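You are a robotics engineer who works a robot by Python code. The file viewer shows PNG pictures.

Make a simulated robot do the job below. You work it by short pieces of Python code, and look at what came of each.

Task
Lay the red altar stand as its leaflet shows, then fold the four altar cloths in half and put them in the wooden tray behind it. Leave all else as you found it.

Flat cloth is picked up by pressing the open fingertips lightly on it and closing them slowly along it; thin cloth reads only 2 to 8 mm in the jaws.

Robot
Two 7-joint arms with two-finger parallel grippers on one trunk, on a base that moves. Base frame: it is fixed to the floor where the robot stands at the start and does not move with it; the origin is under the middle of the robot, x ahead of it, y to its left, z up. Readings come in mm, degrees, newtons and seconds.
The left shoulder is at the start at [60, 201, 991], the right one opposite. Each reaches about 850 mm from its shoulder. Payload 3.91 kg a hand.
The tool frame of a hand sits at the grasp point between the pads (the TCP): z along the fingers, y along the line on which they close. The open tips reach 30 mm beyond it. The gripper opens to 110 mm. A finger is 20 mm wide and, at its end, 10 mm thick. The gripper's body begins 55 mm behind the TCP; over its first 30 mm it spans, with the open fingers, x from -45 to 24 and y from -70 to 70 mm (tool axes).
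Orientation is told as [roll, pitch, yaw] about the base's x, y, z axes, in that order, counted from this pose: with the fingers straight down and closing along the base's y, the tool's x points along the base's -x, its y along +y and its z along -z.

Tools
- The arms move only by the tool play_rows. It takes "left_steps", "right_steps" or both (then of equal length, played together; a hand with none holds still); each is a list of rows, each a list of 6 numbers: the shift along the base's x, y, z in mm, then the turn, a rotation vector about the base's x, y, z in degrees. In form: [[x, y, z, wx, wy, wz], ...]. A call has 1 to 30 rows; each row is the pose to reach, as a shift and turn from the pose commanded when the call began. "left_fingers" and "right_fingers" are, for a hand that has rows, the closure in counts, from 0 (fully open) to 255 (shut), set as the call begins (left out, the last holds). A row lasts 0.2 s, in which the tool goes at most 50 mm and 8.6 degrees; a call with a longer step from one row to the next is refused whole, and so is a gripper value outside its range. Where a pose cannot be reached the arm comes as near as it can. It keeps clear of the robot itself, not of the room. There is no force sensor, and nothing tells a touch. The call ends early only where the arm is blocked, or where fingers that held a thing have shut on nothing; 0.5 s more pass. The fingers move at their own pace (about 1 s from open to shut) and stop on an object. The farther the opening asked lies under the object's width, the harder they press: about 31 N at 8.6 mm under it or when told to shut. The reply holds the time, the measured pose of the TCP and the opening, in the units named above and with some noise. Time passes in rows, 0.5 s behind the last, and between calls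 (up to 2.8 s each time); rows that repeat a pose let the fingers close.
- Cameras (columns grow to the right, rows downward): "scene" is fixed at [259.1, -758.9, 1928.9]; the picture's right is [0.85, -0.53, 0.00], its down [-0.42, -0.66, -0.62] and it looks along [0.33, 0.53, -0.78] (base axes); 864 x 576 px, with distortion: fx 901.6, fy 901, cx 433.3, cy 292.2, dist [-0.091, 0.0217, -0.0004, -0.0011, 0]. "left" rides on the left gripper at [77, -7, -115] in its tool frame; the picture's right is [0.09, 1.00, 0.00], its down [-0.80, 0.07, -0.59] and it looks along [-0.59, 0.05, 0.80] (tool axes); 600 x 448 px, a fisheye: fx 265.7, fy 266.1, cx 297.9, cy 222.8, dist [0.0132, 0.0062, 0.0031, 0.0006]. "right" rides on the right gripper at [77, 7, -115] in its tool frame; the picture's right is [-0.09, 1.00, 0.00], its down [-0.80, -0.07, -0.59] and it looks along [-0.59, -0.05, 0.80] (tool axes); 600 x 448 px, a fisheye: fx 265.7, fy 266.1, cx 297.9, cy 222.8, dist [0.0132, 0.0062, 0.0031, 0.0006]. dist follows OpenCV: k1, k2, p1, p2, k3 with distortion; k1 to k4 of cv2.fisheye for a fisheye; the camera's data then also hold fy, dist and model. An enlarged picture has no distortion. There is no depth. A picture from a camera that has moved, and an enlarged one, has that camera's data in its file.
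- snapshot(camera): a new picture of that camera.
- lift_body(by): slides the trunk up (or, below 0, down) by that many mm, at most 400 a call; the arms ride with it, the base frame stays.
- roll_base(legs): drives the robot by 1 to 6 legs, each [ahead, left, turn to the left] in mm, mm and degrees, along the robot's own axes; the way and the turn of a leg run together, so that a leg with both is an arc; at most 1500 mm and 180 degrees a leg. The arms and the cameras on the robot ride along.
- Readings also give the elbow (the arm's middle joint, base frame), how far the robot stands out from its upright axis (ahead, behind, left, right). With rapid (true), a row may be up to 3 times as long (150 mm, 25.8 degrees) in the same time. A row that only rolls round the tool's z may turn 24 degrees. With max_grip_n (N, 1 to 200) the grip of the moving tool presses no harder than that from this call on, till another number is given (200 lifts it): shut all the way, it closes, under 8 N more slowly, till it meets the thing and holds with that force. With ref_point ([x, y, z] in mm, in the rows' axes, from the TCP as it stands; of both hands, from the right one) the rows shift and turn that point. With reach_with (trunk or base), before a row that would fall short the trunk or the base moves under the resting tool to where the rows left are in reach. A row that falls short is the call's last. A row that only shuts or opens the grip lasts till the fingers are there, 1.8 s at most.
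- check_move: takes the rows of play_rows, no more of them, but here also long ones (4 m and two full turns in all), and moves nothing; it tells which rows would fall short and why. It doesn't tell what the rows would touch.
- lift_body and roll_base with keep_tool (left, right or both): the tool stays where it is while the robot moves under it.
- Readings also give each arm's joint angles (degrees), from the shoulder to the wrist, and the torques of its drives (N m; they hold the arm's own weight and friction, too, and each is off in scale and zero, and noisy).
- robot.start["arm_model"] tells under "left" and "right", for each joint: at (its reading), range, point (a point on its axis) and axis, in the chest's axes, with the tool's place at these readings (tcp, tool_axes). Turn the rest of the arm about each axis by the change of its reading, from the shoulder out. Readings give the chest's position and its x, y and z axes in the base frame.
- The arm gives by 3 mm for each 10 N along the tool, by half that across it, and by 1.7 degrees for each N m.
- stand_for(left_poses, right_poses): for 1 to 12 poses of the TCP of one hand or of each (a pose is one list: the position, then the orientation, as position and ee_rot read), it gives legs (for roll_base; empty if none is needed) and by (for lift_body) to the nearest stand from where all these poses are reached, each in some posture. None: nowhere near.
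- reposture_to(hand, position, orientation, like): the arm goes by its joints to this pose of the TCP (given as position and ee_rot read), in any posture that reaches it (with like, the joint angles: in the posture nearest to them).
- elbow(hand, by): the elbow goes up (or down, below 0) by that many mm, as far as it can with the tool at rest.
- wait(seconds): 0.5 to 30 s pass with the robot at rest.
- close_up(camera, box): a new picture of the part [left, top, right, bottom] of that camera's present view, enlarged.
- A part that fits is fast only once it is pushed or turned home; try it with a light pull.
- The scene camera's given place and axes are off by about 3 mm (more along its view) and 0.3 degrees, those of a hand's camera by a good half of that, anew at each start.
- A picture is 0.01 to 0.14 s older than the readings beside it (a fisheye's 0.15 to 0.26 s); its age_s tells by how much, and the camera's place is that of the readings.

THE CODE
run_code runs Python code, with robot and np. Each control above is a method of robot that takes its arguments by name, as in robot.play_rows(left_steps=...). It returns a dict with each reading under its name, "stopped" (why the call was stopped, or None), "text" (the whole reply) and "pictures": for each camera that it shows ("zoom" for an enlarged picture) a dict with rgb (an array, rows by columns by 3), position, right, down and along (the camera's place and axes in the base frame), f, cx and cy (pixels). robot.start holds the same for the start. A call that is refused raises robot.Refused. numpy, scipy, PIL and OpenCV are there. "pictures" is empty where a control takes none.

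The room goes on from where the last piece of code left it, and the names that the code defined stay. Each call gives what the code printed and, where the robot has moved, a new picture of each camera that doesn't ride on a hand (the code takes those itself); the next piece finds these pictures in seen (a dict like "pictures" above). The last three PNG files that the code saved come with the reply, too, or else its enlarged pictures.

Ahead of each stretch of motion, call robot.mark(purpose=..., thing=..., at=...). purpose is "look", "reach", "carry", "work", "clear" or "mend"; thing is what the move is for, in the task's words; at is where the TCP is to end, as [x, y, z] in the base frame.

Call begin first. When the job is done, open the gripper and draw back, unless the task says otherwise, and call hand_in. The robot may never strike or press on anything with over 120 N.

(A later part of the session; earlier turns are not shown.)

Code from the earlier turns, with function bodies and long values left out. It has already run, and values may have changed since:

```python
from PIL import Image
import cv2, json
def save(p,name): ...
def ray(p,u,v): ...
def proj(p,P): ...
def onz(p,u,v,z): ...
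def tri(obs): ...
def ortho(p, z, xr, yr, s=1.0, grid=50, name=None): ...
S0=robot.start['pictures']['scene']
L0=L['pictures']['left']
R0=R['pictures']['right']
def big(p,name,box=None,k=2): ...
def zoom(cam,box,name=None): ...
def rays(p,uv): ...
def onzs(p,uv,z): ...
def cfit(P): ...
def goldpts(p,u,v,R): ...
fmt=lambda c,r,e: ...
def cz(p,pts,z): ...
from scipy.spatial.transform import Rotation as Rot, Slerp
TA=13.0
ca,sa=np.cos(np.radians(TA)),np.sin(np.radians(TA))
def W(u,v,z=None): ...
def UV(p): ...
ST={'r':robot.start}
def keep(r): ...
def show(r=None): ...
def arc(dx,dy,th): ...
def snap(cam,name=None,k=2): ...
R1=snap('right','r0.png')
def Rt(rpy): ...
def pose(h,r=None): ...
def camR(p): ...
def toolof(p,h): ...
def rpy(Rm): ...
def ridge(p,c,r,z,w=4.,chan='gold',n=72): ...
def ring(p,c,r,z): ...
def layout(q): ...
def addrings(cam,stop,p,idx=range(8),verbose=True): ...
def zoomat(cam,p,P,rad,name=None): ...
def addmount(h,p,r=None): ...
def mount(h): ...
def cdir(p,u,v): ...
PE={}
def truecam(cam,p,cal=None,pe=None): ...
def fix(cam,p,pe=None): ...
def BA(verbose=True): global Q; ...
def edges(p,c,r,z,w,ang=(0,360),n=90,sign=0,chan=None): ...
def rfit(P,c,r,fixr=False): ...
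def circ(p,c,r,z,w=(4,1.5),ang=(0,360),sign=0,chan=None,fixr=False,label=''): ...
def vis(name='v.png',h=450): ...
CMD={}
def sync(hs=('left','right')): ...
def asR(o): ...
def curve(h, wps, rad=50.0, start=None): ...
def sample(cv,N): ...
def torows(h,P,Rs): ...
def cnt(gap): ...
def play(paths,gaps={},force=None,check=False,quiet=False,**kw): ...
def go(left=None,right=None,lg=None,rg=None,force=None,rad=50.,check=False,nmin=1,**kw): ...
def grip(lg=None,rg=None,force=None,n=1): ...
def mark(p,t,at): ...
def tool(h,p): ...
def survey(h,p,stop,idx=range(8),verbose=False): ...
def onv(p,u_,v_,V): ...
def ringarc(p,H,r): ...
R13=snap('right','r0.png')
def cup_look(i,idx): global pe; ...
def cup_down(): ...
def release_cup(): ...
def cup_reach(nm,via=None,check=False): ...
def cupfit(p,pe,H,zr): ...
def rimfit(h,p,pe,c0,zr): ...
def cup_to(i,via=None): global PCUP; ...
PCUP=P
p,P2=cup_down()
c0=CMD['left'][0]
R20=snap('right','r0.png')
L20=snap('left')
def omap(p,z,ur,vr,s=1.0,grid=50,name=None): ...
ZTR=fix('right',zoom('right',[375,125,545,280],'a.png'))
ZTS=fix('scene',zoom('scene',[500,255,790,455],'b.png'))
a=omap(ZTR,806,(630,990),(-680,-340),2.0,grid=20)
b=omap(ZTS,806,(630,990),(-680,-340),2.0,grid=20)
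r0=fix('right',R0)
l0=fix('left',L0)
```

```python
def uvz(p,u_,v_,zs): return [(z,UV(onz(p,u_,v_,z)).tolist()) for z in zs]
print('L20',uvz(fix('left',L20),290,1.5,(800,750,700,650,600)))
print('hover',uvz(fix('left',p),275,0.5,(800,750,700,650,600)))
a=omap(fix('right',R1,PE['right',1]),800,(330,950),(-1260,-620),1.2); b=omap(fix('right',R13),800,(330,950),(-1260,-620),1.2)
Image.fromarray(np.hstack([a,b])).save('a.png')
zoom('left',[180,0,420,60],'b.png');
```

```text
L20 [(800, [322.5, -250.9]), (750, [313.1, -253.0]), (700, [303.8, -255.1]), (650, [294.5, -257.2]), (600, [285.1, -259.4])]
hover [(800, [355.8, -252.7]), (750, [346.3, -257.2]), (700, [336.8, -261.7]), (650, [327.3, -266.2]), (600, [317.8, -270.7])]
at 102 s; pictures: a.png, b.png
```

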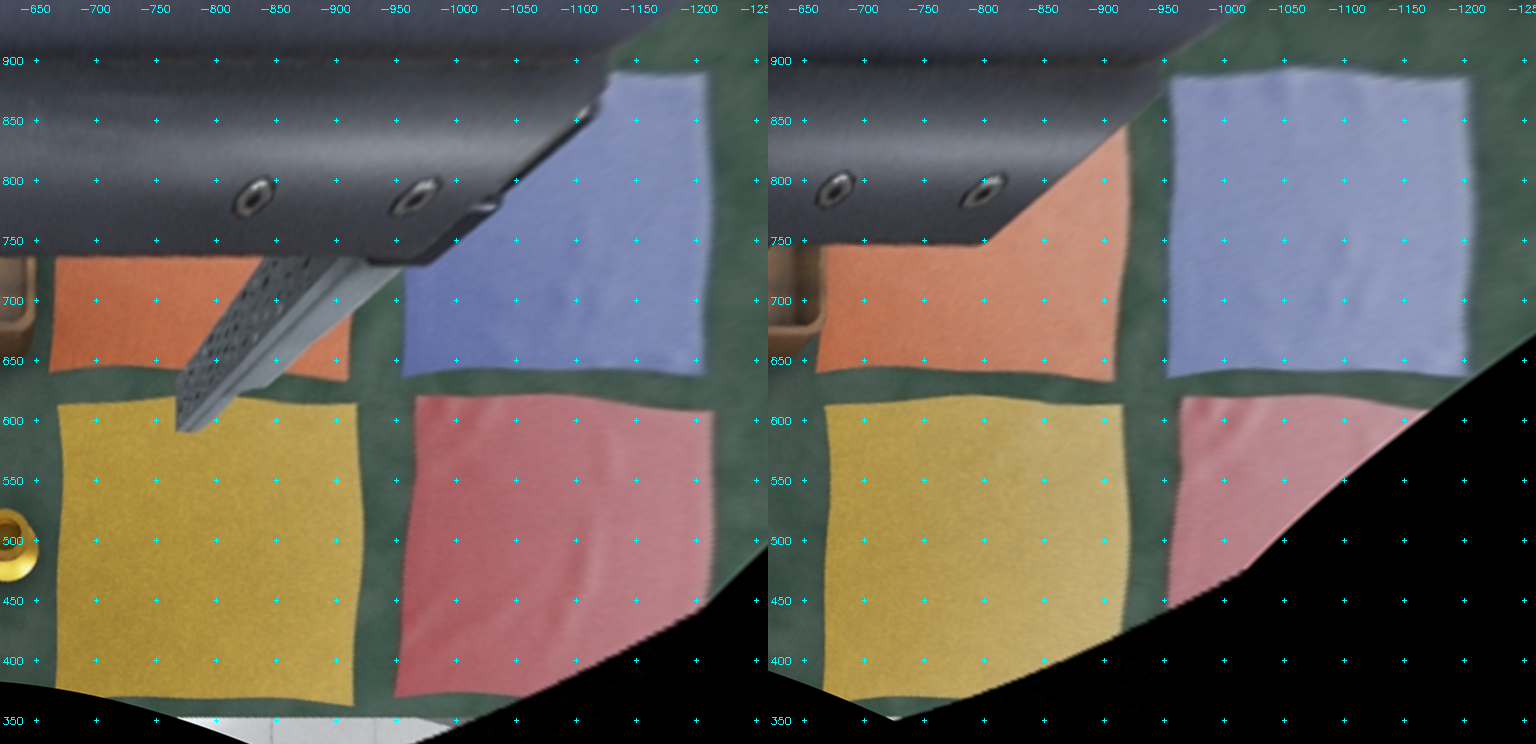

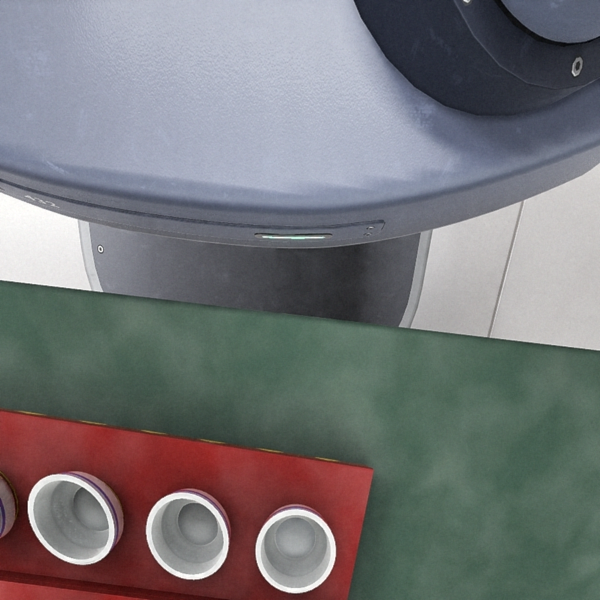

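```python
print(tri([(fix('right',R20),82.5,286),(fix('right',R1),64,309),(fix('right',R13),35,304)]), UV(tri([(fix('right',R20),82.5,286),(fix('right',R1),64,309),(fix('right',R13),35,304)])[0]))
def view(p,az,el,f=260,size=700,name=None):
    a,e=np.radians(az),np.radians(el); al=np.array([np.cos(a)*np.cos(e),np.sin(a)*np.cos(e),np.sin(e)]); ri=np.array([np.sin(a),-np.cos(a),0]); dn=np.cross(al,ri)
    X,Y=np.meshgrid(np.arange(size)-size/2,np.arange(size)-size/2); Pw=np.array(p['position'])+al*f+X[...,None]*ri+Y[...,None]*dn
    uv=proj(p,Pw).astype(np.float32); im=cv2.remap(np.ascontiguousarray(p['rgb']).astype(np.uint8),uv[...,0],uv[...,1],cv2.INTER_CUBIC)
    if name: Image.fromarray(im).save(name)
    return im
Image.fromarray(np.hstack([view(R0,-60,-25,500),view(R20,-55,-25,500)])).save('a.png')
```

```text
(array([ 1286.2, -1204.6,   775.3]), [0.9, 4.6, 5.4]) [  982.3 -1463.1]
at 102 s; pictures: a.png
```

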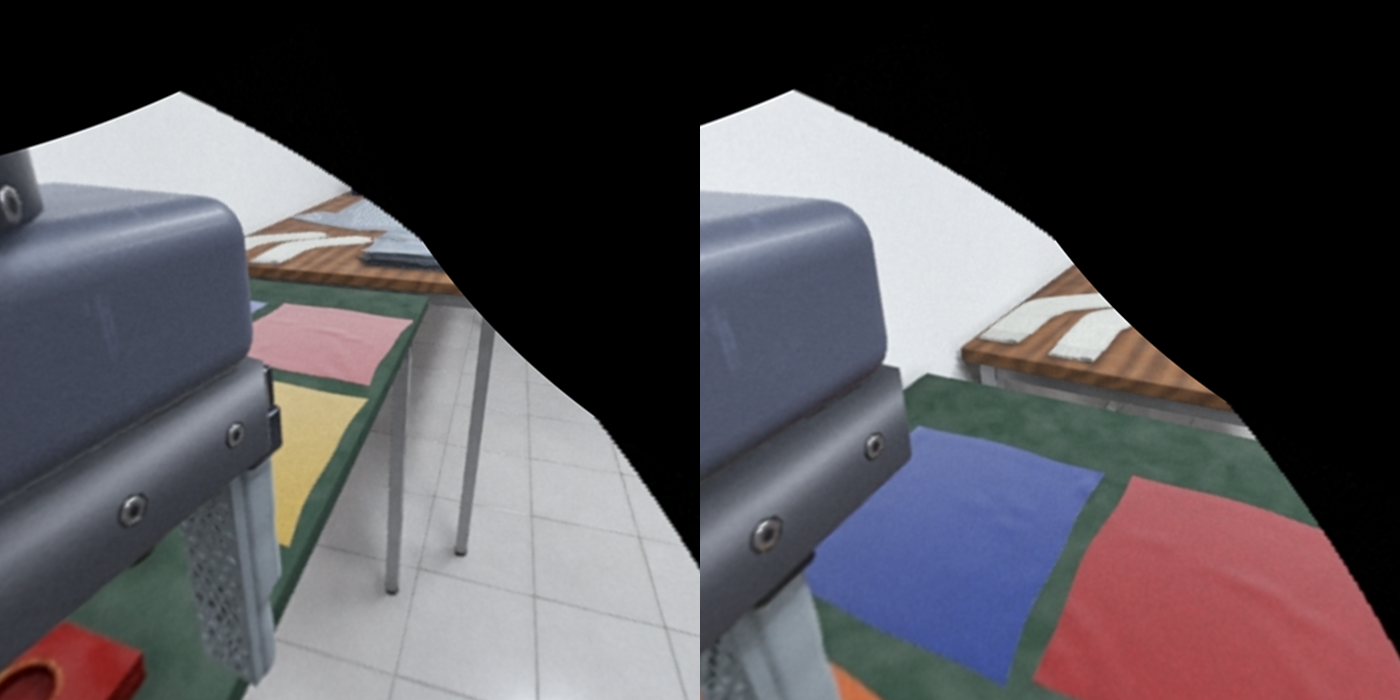

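```python
def roll_to(u0,v0):
    r=ST['r']; x,y,hd=r['robot x, y, heading']; ax=np.array(r['chest axes'][0]); hd=np.degrees(np.arctan2(ax[1],ax[0])) 
    d=W(u0,v0)-np.array([x,y]); t=np.radians(hd); loc=[d[0]*np.cos(t)+d[1]*np.sin(t),-d[0]*np.sin(t)+d[1]*np.cos(t)]
    th=TA-hd if abs(TA-hd)>0.7 else 0
    leg=[float(a) for a in arc(loc[0],loc[1],th)]; print('leg',np.round(leg,1))
    r=keep(robot.roll_base(legs=[leg])); sync(); show(); print('base uv',UV(r['robot x, y, heading'][:2]),'L',UV(r['left_position']),'R',UV(r['right_position']))
    return r
mark('reach','blue altar cloth',W(763.5,-1083,828))
r=keep(robot.lift_body(by=100)); show()
r=roll_to(136,-960)
L21=snap('left','l0.png'); R21=snap('right','r0.png')
```

```text
t 103.8 stopped None | L [506.5, -116.1, 1150.2] [0.2, 0.0, 13.0] 58.1 | R [757.7, -616.0, 1149.4] [0.0, 0.0, 12.8] 44.9 | base [201.8, -263.1, 12.7] chest [204.6, -262.4, 1090.9]
leg [  -2.  -658.2    0. ]
t 107.8 stopped None | L [651.2, -752.2, 1150.6] [0.2, -0.1, 13.0] 58.1 | R [902.8, -1251.8, 1149.8] [0.0, 0.0, 12.7] 44.9 | base [346.4, -899.7, 13.2] chest [349.9, -897.9, 1090.9]
base uv [ 135.1 -954.6] L [ 465.3 -879.4] R [  598.1 -1422.8]
at 108 s; pictures: scene, l0.png, r0.png
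```

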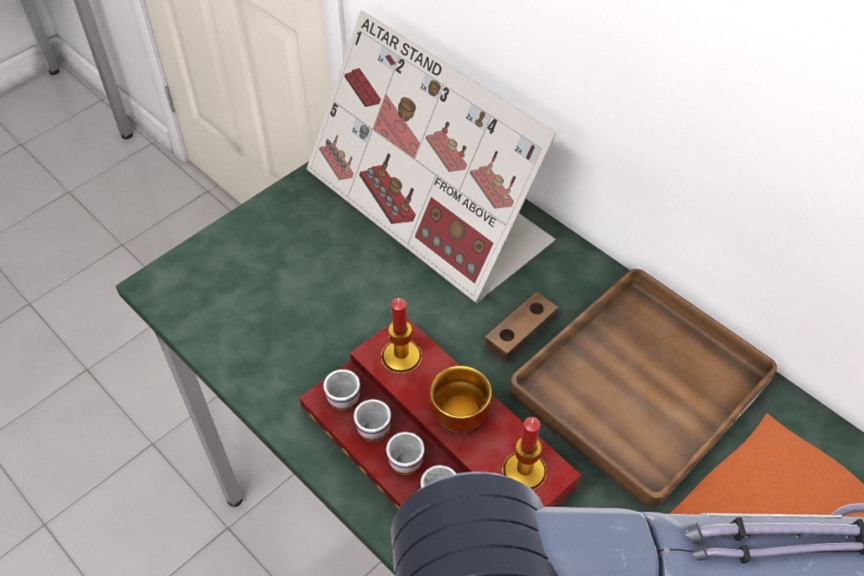

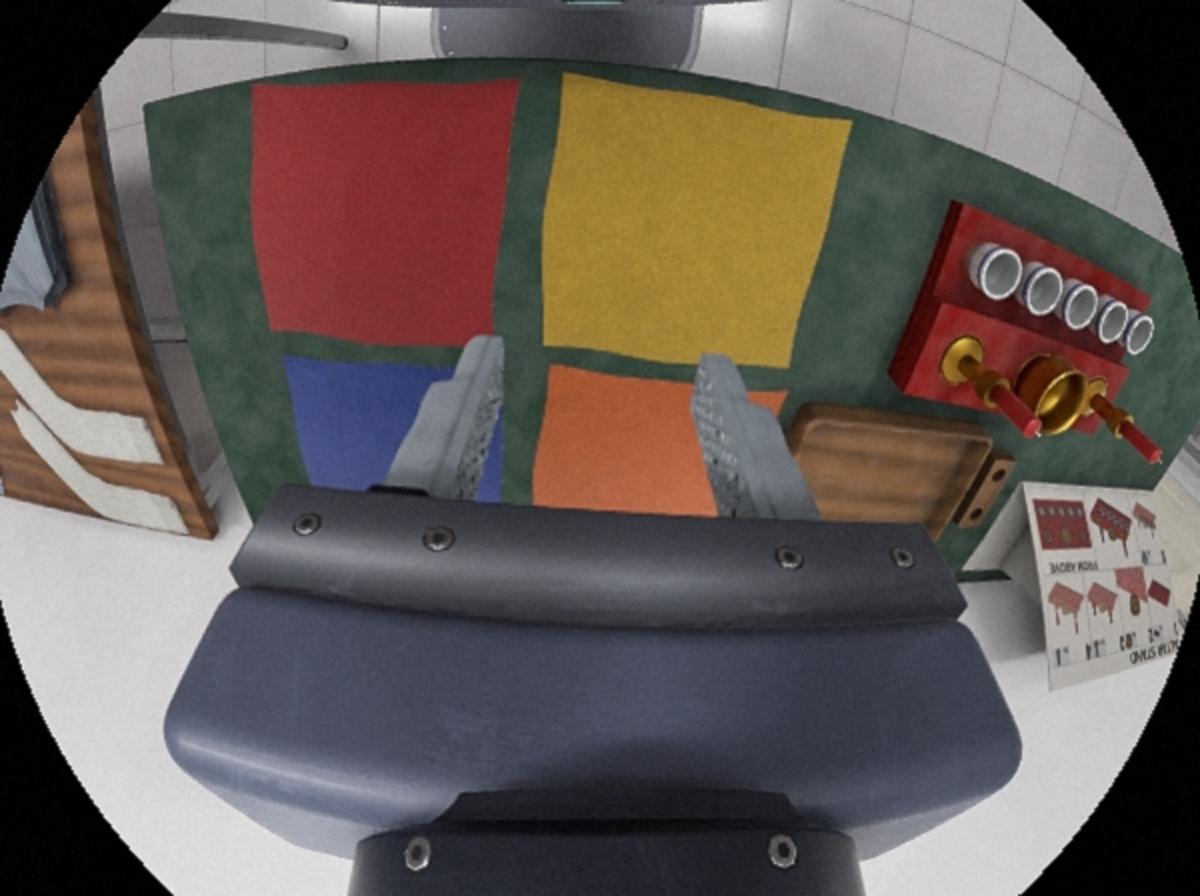

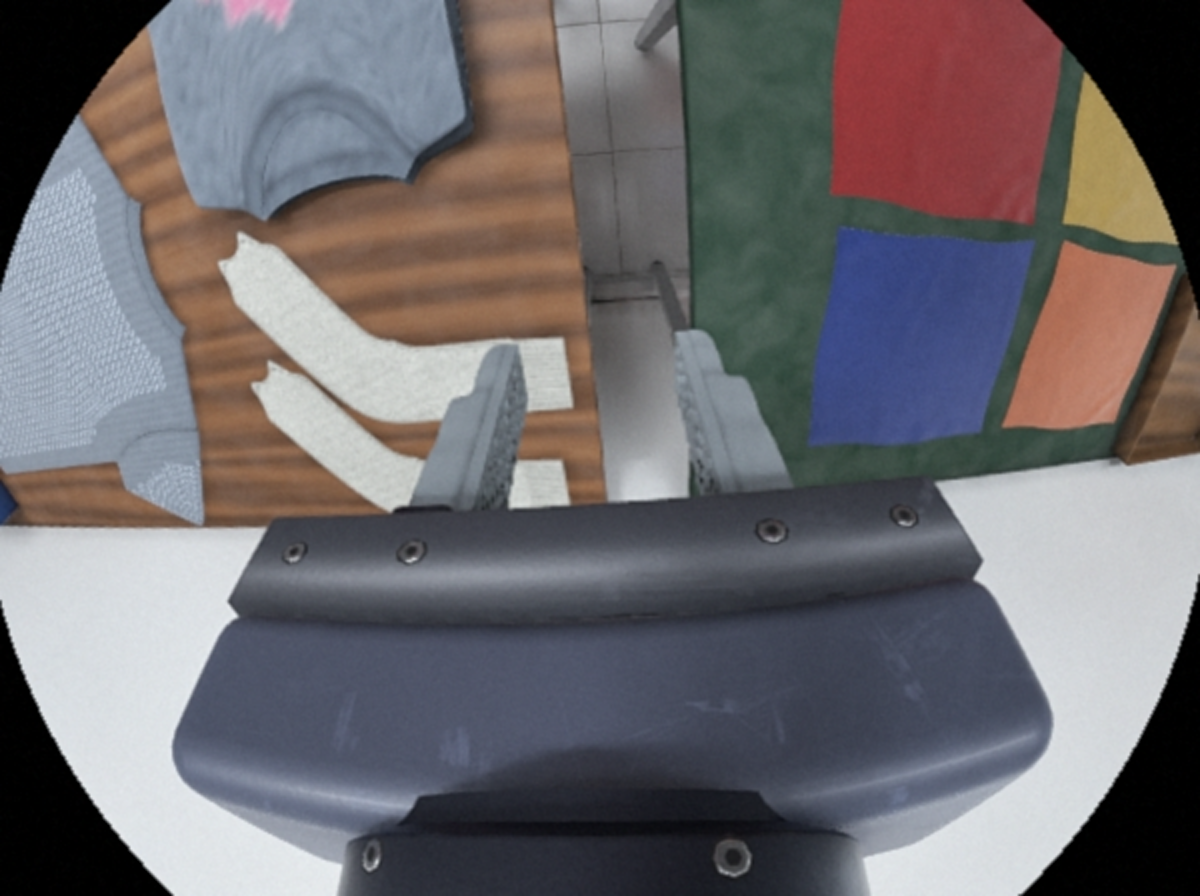

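```python
addmount('left',L21); addmount('right',R21)
a=omap(fix('left',L21),799.5,(330,950),(-1260,-620),1.2); b=omap(fix('right',R21),799.5,(330,950),(-1260,-620),1.2)
Image.fromarray(np.hstack([a,b])).save('a.png')
EV=np.array([-sa,ca,0]); EU=np.array([ca,sa,0]); YAW={'left':-77.,'right':103.}
def hp(h,u,v,ztip,tilt=0.,dyaw=0.):
    Rm=Rot.from_rotvec(-np.radians(tilt)*EV).as_matrix()@Rt([0,0,YAW[h]+dyaw]); return W(u,v,ztip)-30*Rm[:,2],Rm
def tipof(h,r=None):
    P,Rm=pose(h,r); T=P+30*Rm[:,2]; return np.r_[UV(T),round(T[2],1)]
lw=[hp('left',763.5,-993,900),hp('left',763.5,-993,800)+(15,)]; rw=[hp('right',763.5,-1173,900),hp('right',763.5,-1173,800)+(15,)]
go(left=lw,right=rw,check=True)
print(ST['r']['left_joint angles'],ST['r']['right_joint angles'])
```

```text
every row is in reach
[-49.7, 9.5, -12.7, 104.9, -14.3, 78.4, 41.4] [13.7, 20.9, -12.7, 65.0, -13.6, 85.9, -25.0]
at 108 s; pictures: scene, a.png
```

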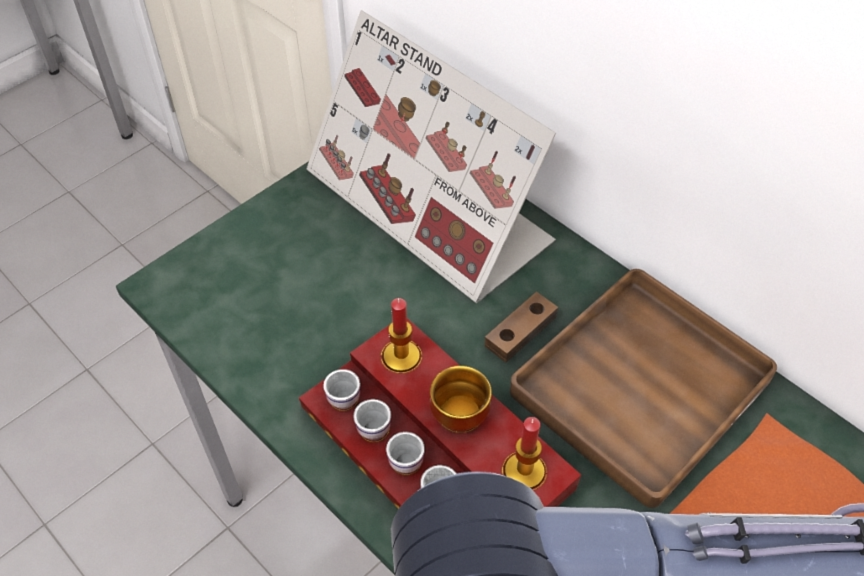

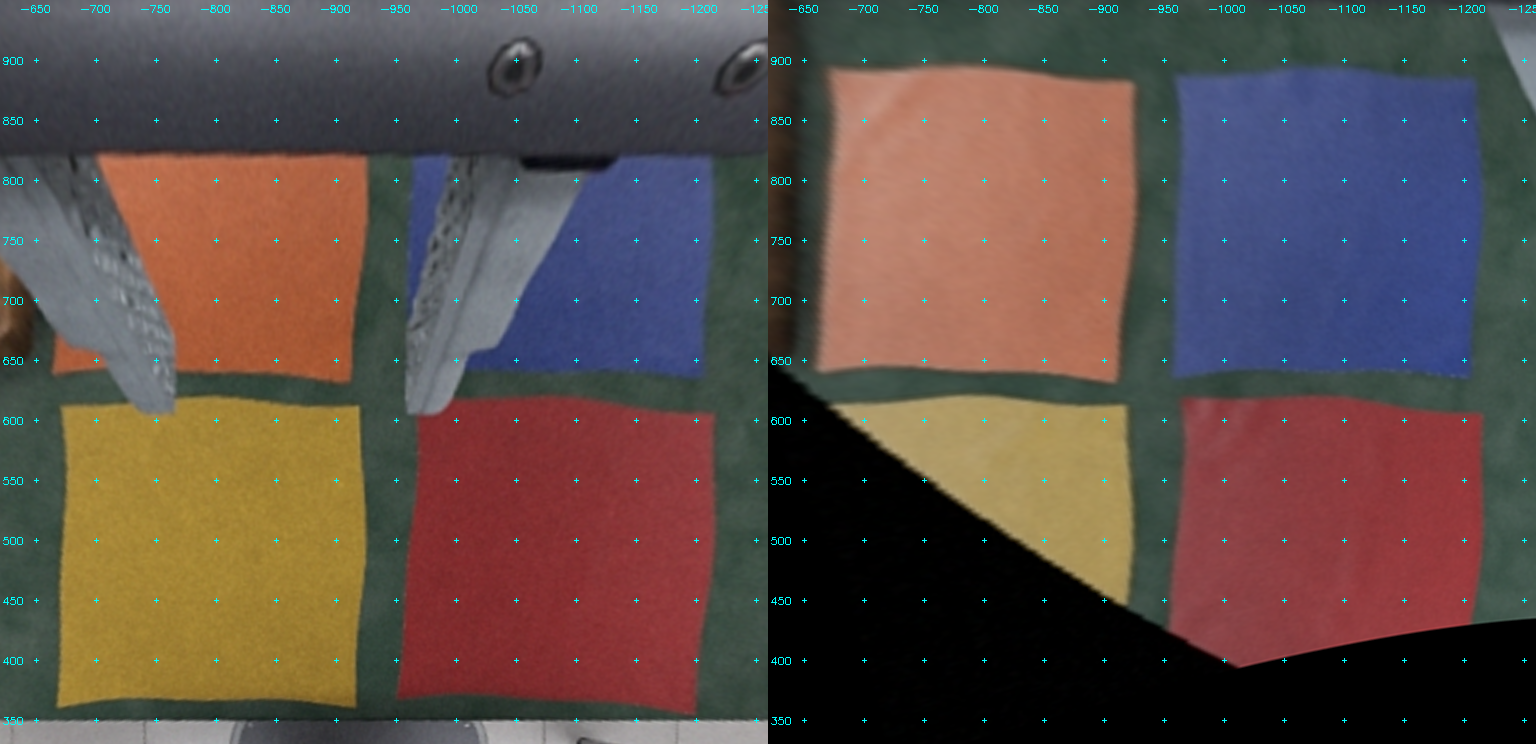

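```python
def both(wl,wr,**kw):
    r=go(left=wl,right=wr,**kw)
    if r: print('tips',tipof('left'),tipof('right'))
    return r
uc,vc=763.,-1088.
lw=[hp('left',uc,vc+90,880),hp('left',uc,vc+90,799.5)+(14,)]; rw=[hp('right',uc,vc-90,880),hp('right',uc,vc-90,799.5)+(14,)]
mark('reach','blue altar cloth',lw[-1][0]); r=both(lw,rw,lg=50,rg=50,rad=40)
print(r['left_joint angles'],r['right_joint angles'],r['left_elbow'],r['right_elbow'])
L22=snap('left','l0.png'); R22=snap('right','r0.png')
a=zoom('left',[235,140,365,230]); b=zoom('right',[235,140,365,230]); Image.fromarray(np.hstack([a['rgb'],b['rgb']])).save('a.png')
```

```text
left rows 20 at [967.4, -800.2, 831.1] [-0.1, 0.0, -76.9] err [-0.5  0.6  1.6] gap 50.0 tq [-6.3, -18.42, 1.54, -4.63, -0.08, -0.43, -0.13] t 112.2
right rows 20 at [1008.1, -975.4, 832.0] [0.1, -0.1, 103.0] err [-0.3  0.8  2.5] gap 50.0 tq [-5.77, -16.94, 1.51, -4.12, 0.03, 0.2, -0.14] t 112.2
tips [ 762.5 -997.3  801.1] [  762.8 -1177.1   802. ]
[-19.7, 85.0, 3.2, 36.8, -23.9, 67.4, -58.6] [6.2, 66.1, 4.5, 59.0, -29.1, 56.9, -77.9] [692.0, -710.0, 1158.0] [769.0, -1087.0, 1209.0]
at 112 s; pictures: scene, l0.png, r0.png, a.png
```

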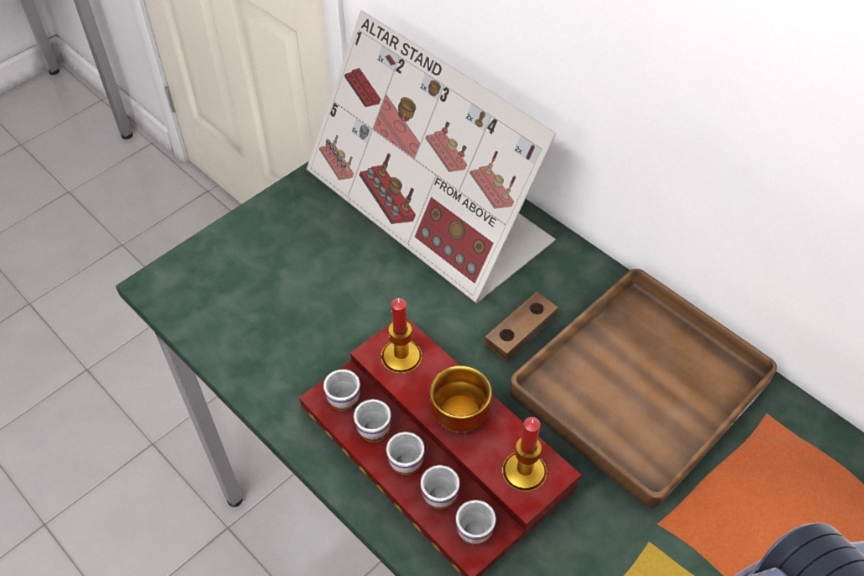

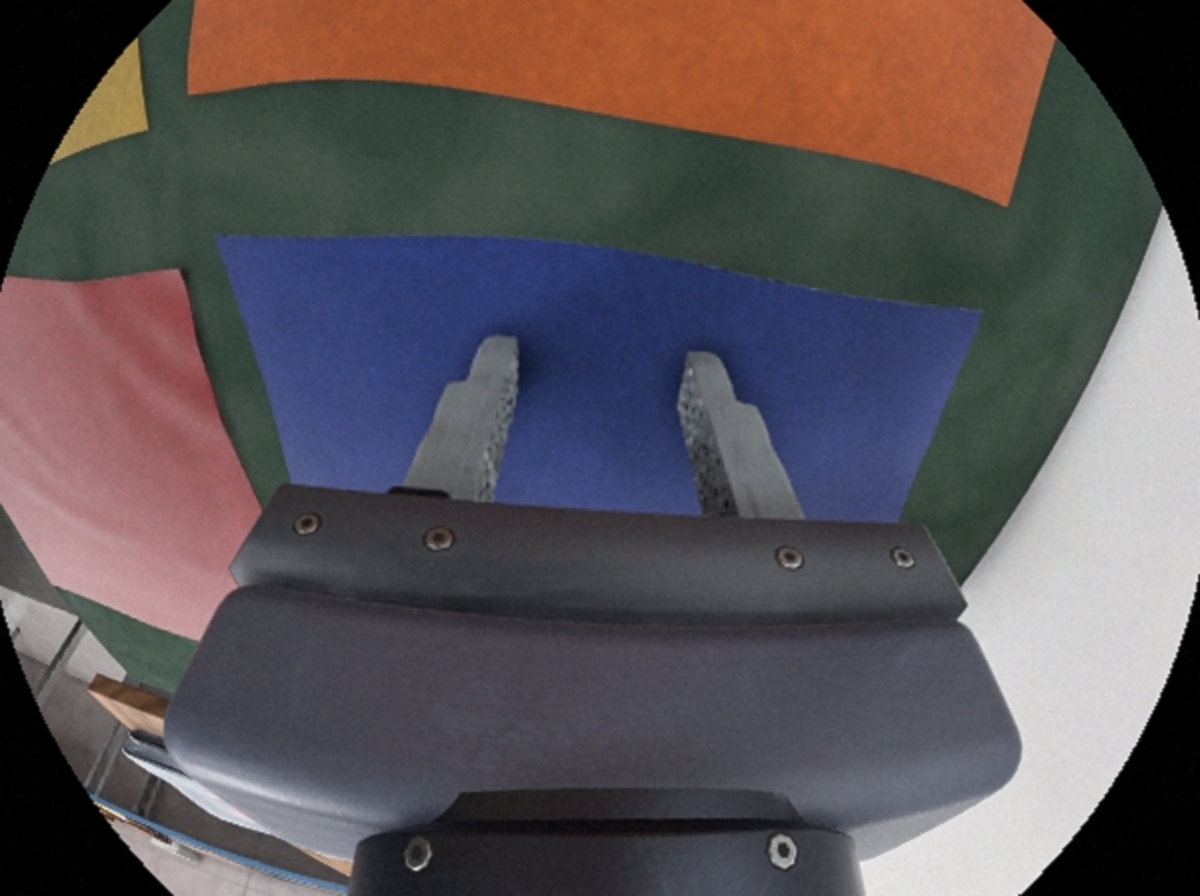

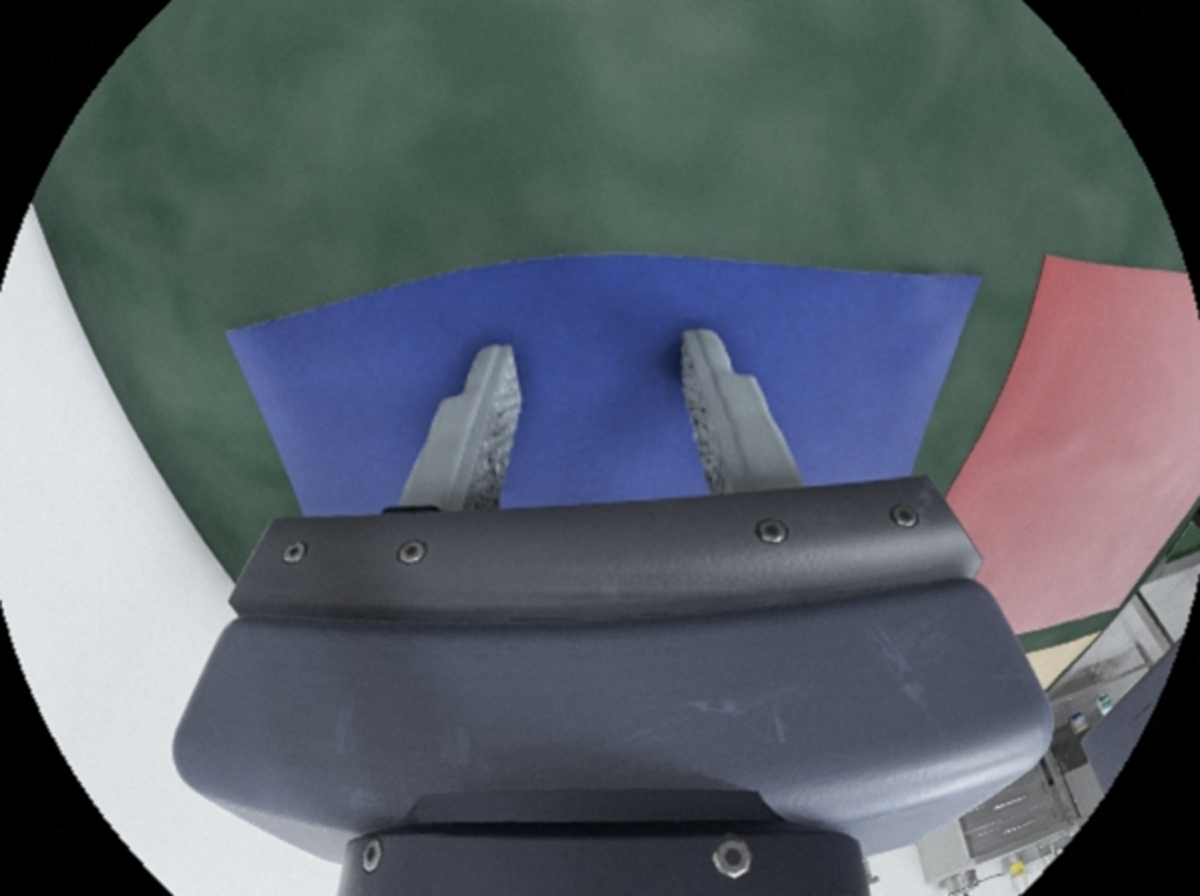

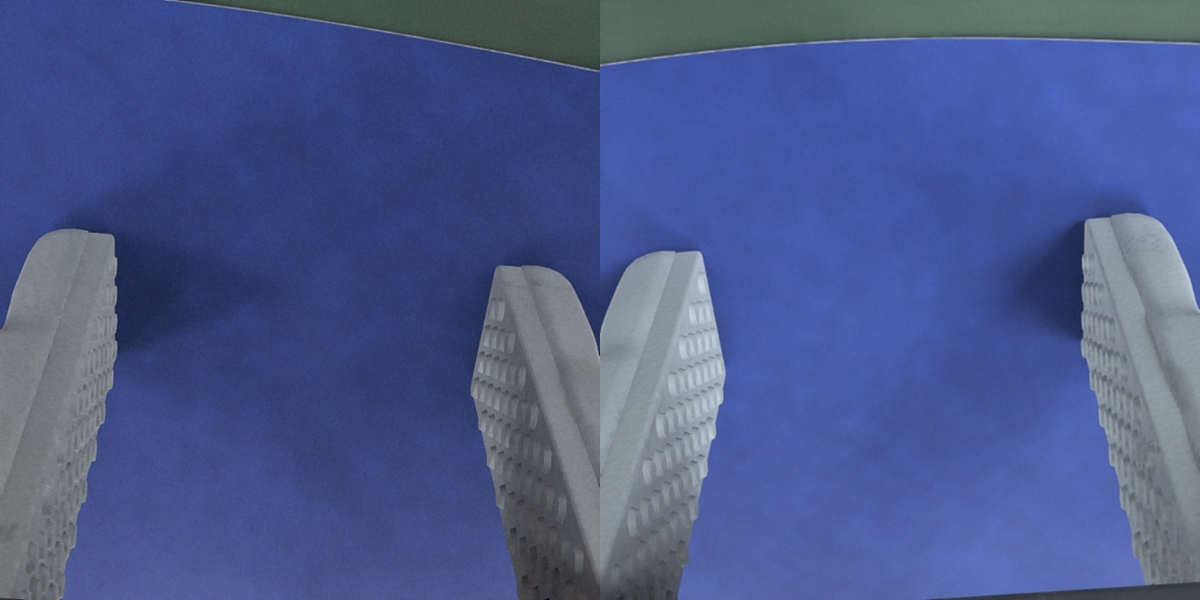

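```python
print([UV(onz(fix('left',L22),u_/2,v_/2,800)) for u_,v_ in ((217,236),(982,311))],[UV(onz(fix('right',R22),u_/2,v_/2,800)) for u_,v_ in ((226,331),(981,277))])
mark('work','blue altar cloth',CMD['left'][0]); r=grip(lg=0,rg=0,force=7)
print(tipof('left'),tipof('right'))
def pics(box=None):
    a=snap('left'); b=snap('right')
    if box: a=zoom('left',box); b=zoom('right',box)
    Image.fromarray(np.hstack([cv2.resize(x['rgb'].astype(np.uint8),None,fx=1 if box else 1.5,fy=1 if box else 1.5,interpolation=cv2.INTER_CUBIC) for x in (a,b)])).save('zz.png' if box else 'hh.png')
    return a,b
pics(); pics([235,110,365,240]);
```

```text
[array([ 639.4, -955.9]), array([ 888.9, -958.1])] [array([  888. , -1204.5]), array([  636.2, -1201.6])]
left rows 1 at [968.9, -800.0, 831.1] [0.3, -0.2, -76.8] err [1.  0.8 1.6] gap 2.0 tq [-6.72, -18.33, 1.51, -2.76, 0.13, 0.34, -0.03] t 115.9
right rows 1 at [1008.6, -975.5, 832.0] [0.1, -0.1, 102.8] err [0.2 0.7 2.5] gap 8.5 tq [-6.48, -16.9, 1.61, -4.35, 0.03, -0.36, -0.14] t 115.9
[ 764.3 -997.6  801.1] [  763.3 -1177.3   802. ]
at 116 s; pictures: scene, hh.png, zz.png
```

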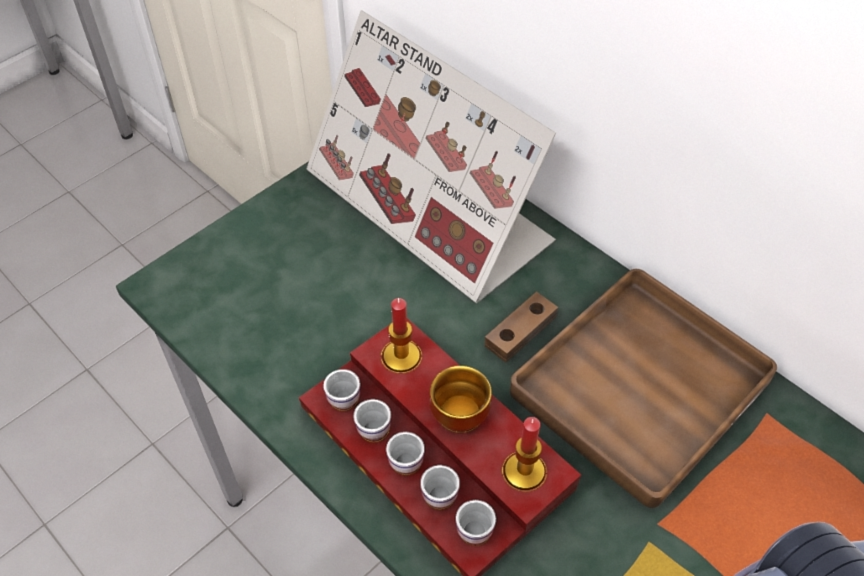

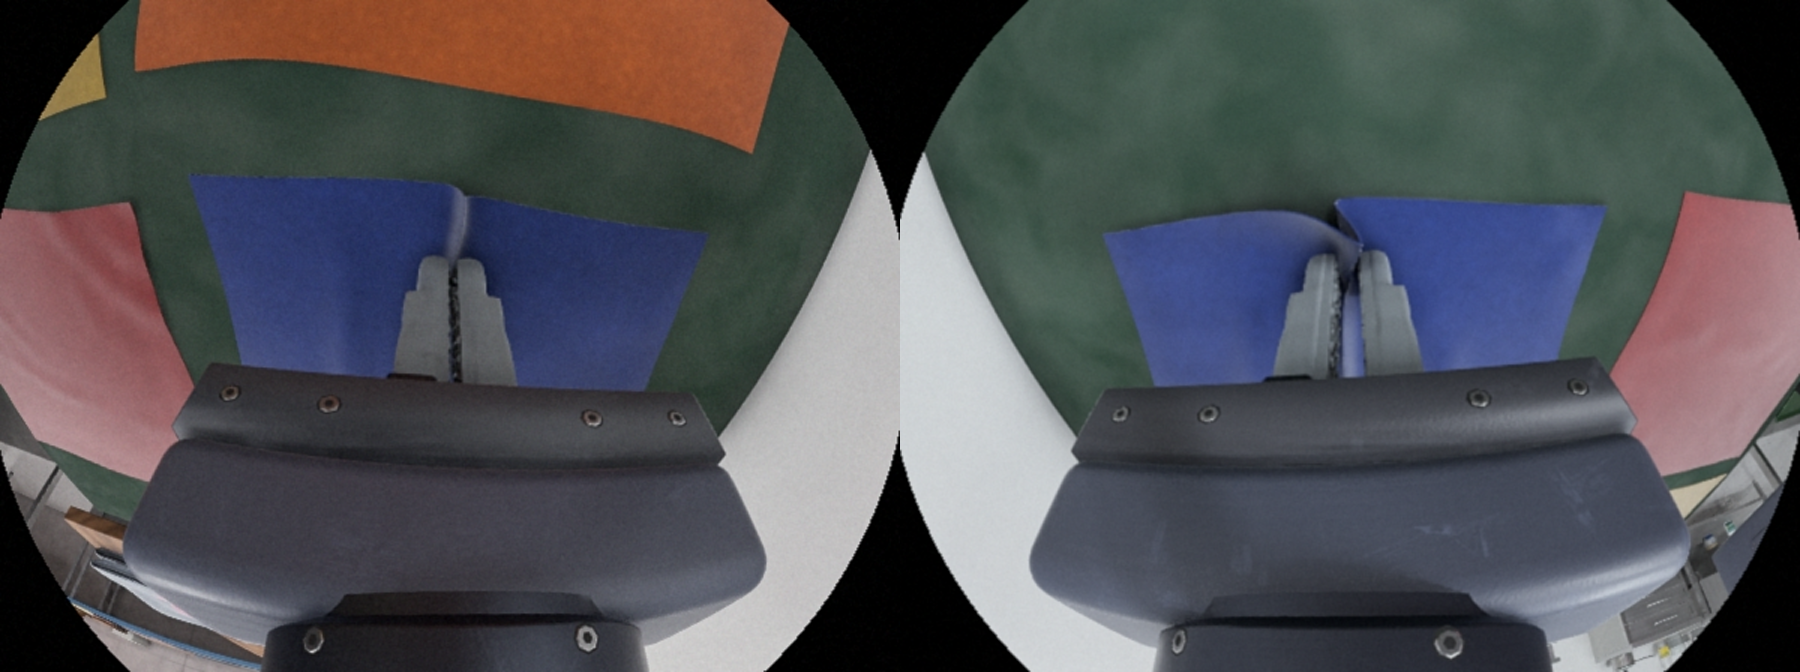

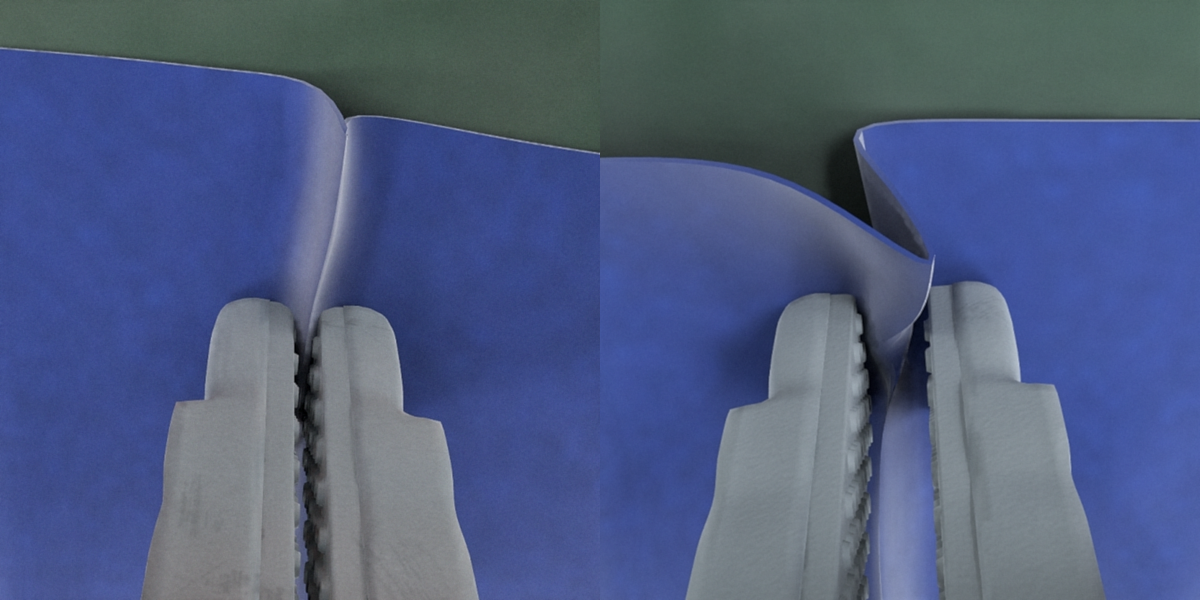

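```python
a,b=pics()
print([UV(onz(fix('left',a),u_/1.5,v_/1.5,801)) for u_,v_ in ((190,176),(707,234))],[UV(onz(fix('right',b),(u_-900)/1.5,v_/1.5,801)) for u_,v_ in ((1104,235),(1606,206))])
Image.fromarray(np.hstack([omap(fix('left',a),801,(600,930),(-1100,-900),2.5,grid=20),omap(fix('right',b),801,(600,930),(-1260,-1060),2.5,grid=20)])).save('a.png')
```

```text
[array([ 656.9, -956.1]), array([ 873.5, -961.9])] [array([  865.7, -1207.8]), array([  654.1, -1201.9])]
at 116 s; pictures: hh.png, a.png
```

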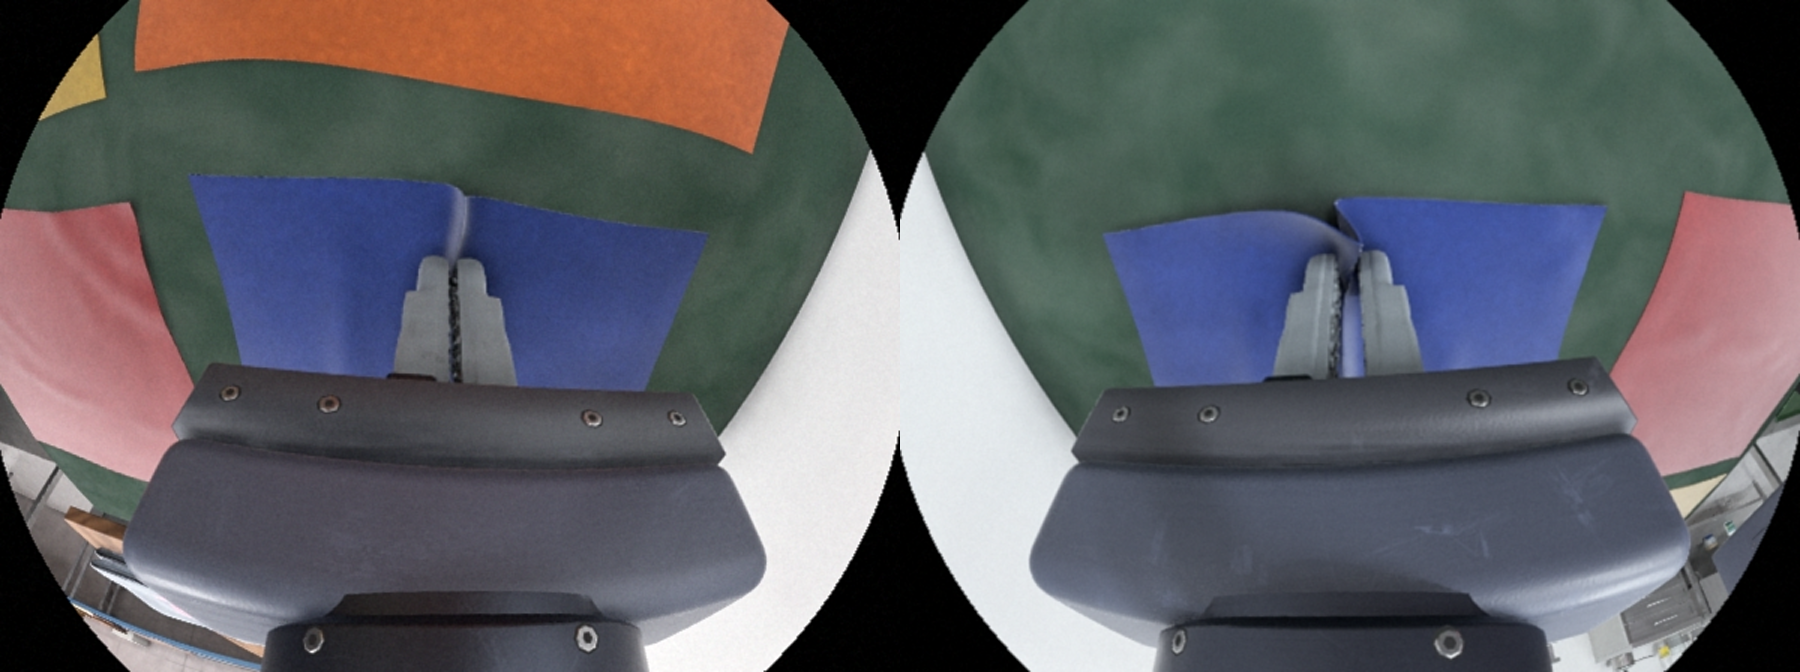

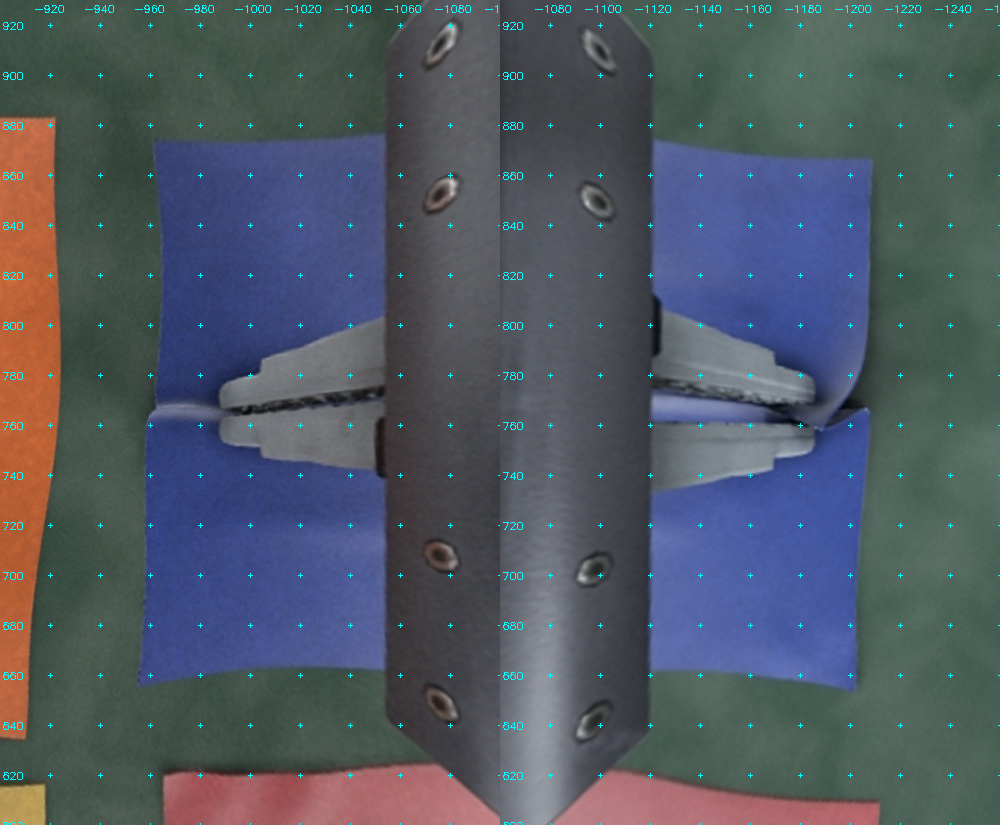

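```python
r=grip(lg=0,rg=0,force=20)
lw=[hp('left',uc,vc+90,845)+(12,),hp('left',uc,vc+89,960)+(24,)]; rw=[hp('right',uc,vc-90,845)+(12,),hp('right',uc,vc-89,960)+(24,)]
mark('work','blue altar cloth',lw[-1][0]); r=both(lw,rw)
pics(); pics([215,90,385,260]);
```

```text
left rows 1 at [969.0, -800.1, 831.1] [0.2, 0.1, -76.8] err [1.1 0.7 1.6] gap 2.0 tq [-6.52, -18.55, 1.4, -3.52, 0.02, 0.09, -0.04] t 117.1
right rows 1 at [1008.5, -975.3, 832.0] [-0.1, -0.2, 103.0] err [0.1 0.9 2.5] gap 2.0 tq [-5.96, -17.05, 1.66, -3.57, 0.09, 0.22, -0.08] t 117.1
left rows 10 at [968.1, -801.3, 989.8] [0.0, 0.2, -76.8] err [-0.1  0.5 -0.2] gap 2.0 tq [-7.27, -20.29, 1.63, -5.55, -0.08, -0.09, -0.06] t 119.6
right rows 10 at [1007.8, -974.2, 990.1] [0.1, -0.3, 102.9] err [-0.4  1.   0.1] gap 2.0 tq [-6.76, -18.1, 2.1, -5.95, 0.05, 0.0, -0.13] t 119.6
tips [ 763.  -998.4  959.8] [  762.8 -1175.8   960.1]
at 120 s; pictures: scene, hh.png, zz.png
```

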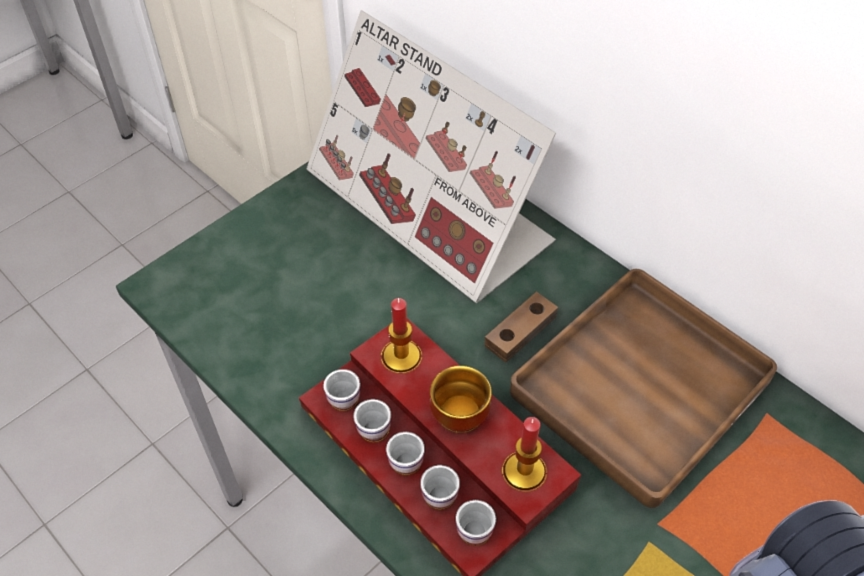

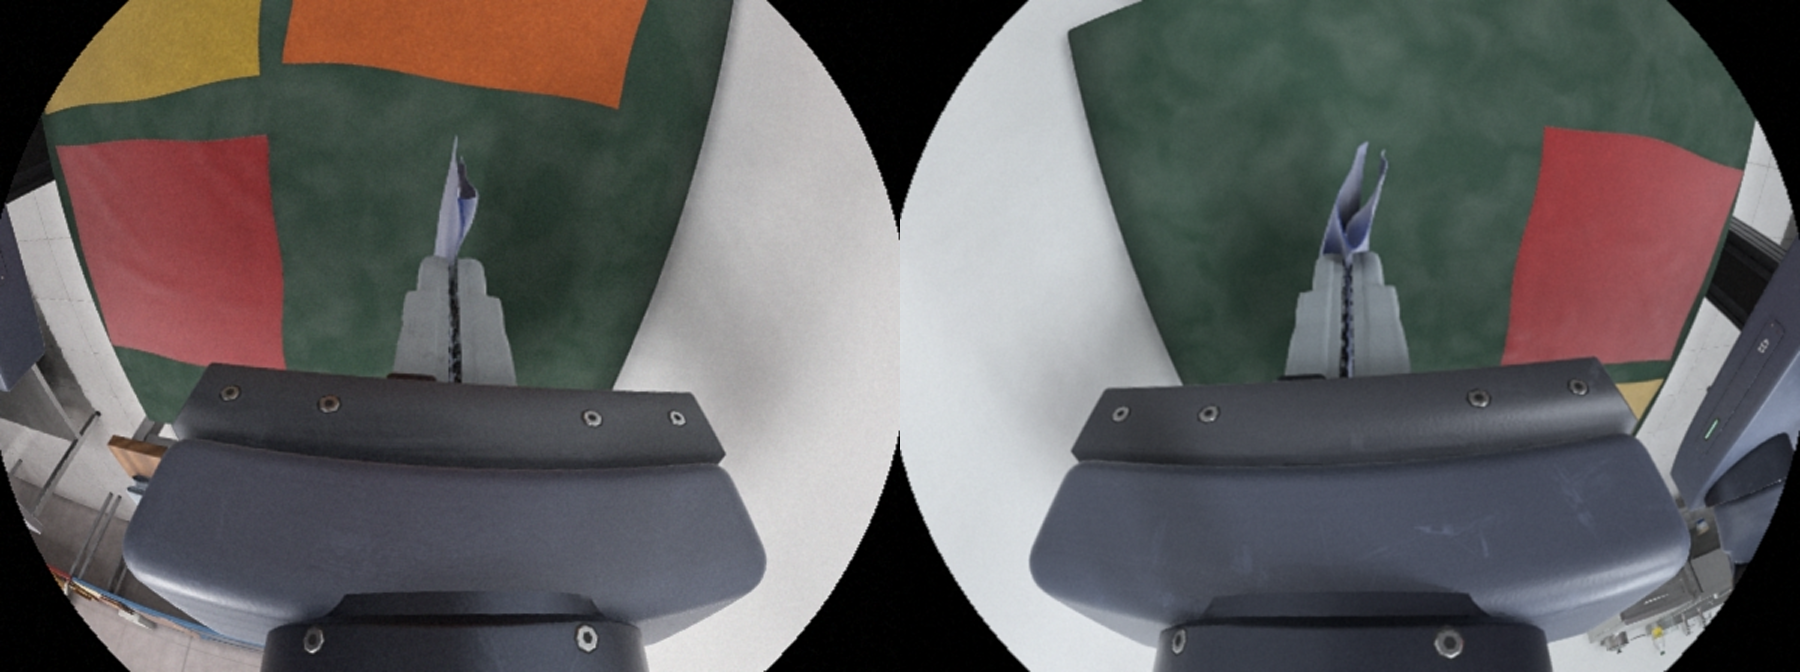

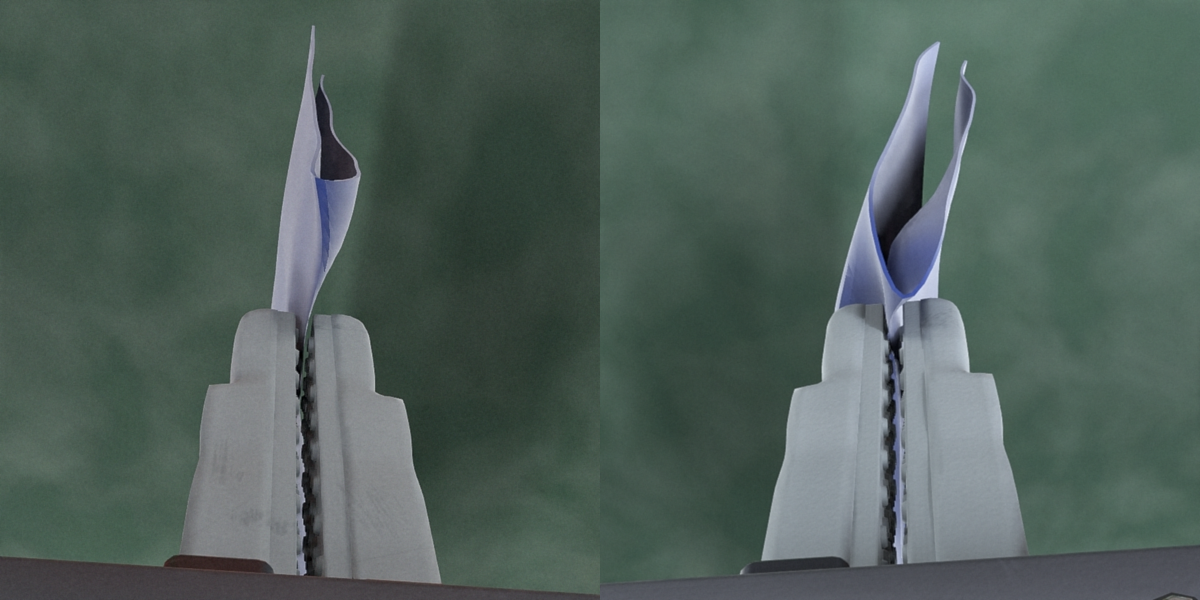

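```python
mark('carry','blue altar cloth',W(815,-430,840))
r=roll_to(136,-560)
```

```text
leg [  0.9 394.5   0. ]
t 122.9 stopped None | L [881.7, -424.2, 989.6] [0.0, 0.2, -76.8] 2.0 | R [921.9, -597.5, 989.8] [0.1, -0.3, 102.8] 2.0 | base [265.5, -520.2, 12.8] chest [265.2, -519.6, 1090.9]
base uv [ 141.7 -566.6] L [ 763.7 -611.7] R [ 763.9 -789.6]
at 123 s; pictures: scene
```

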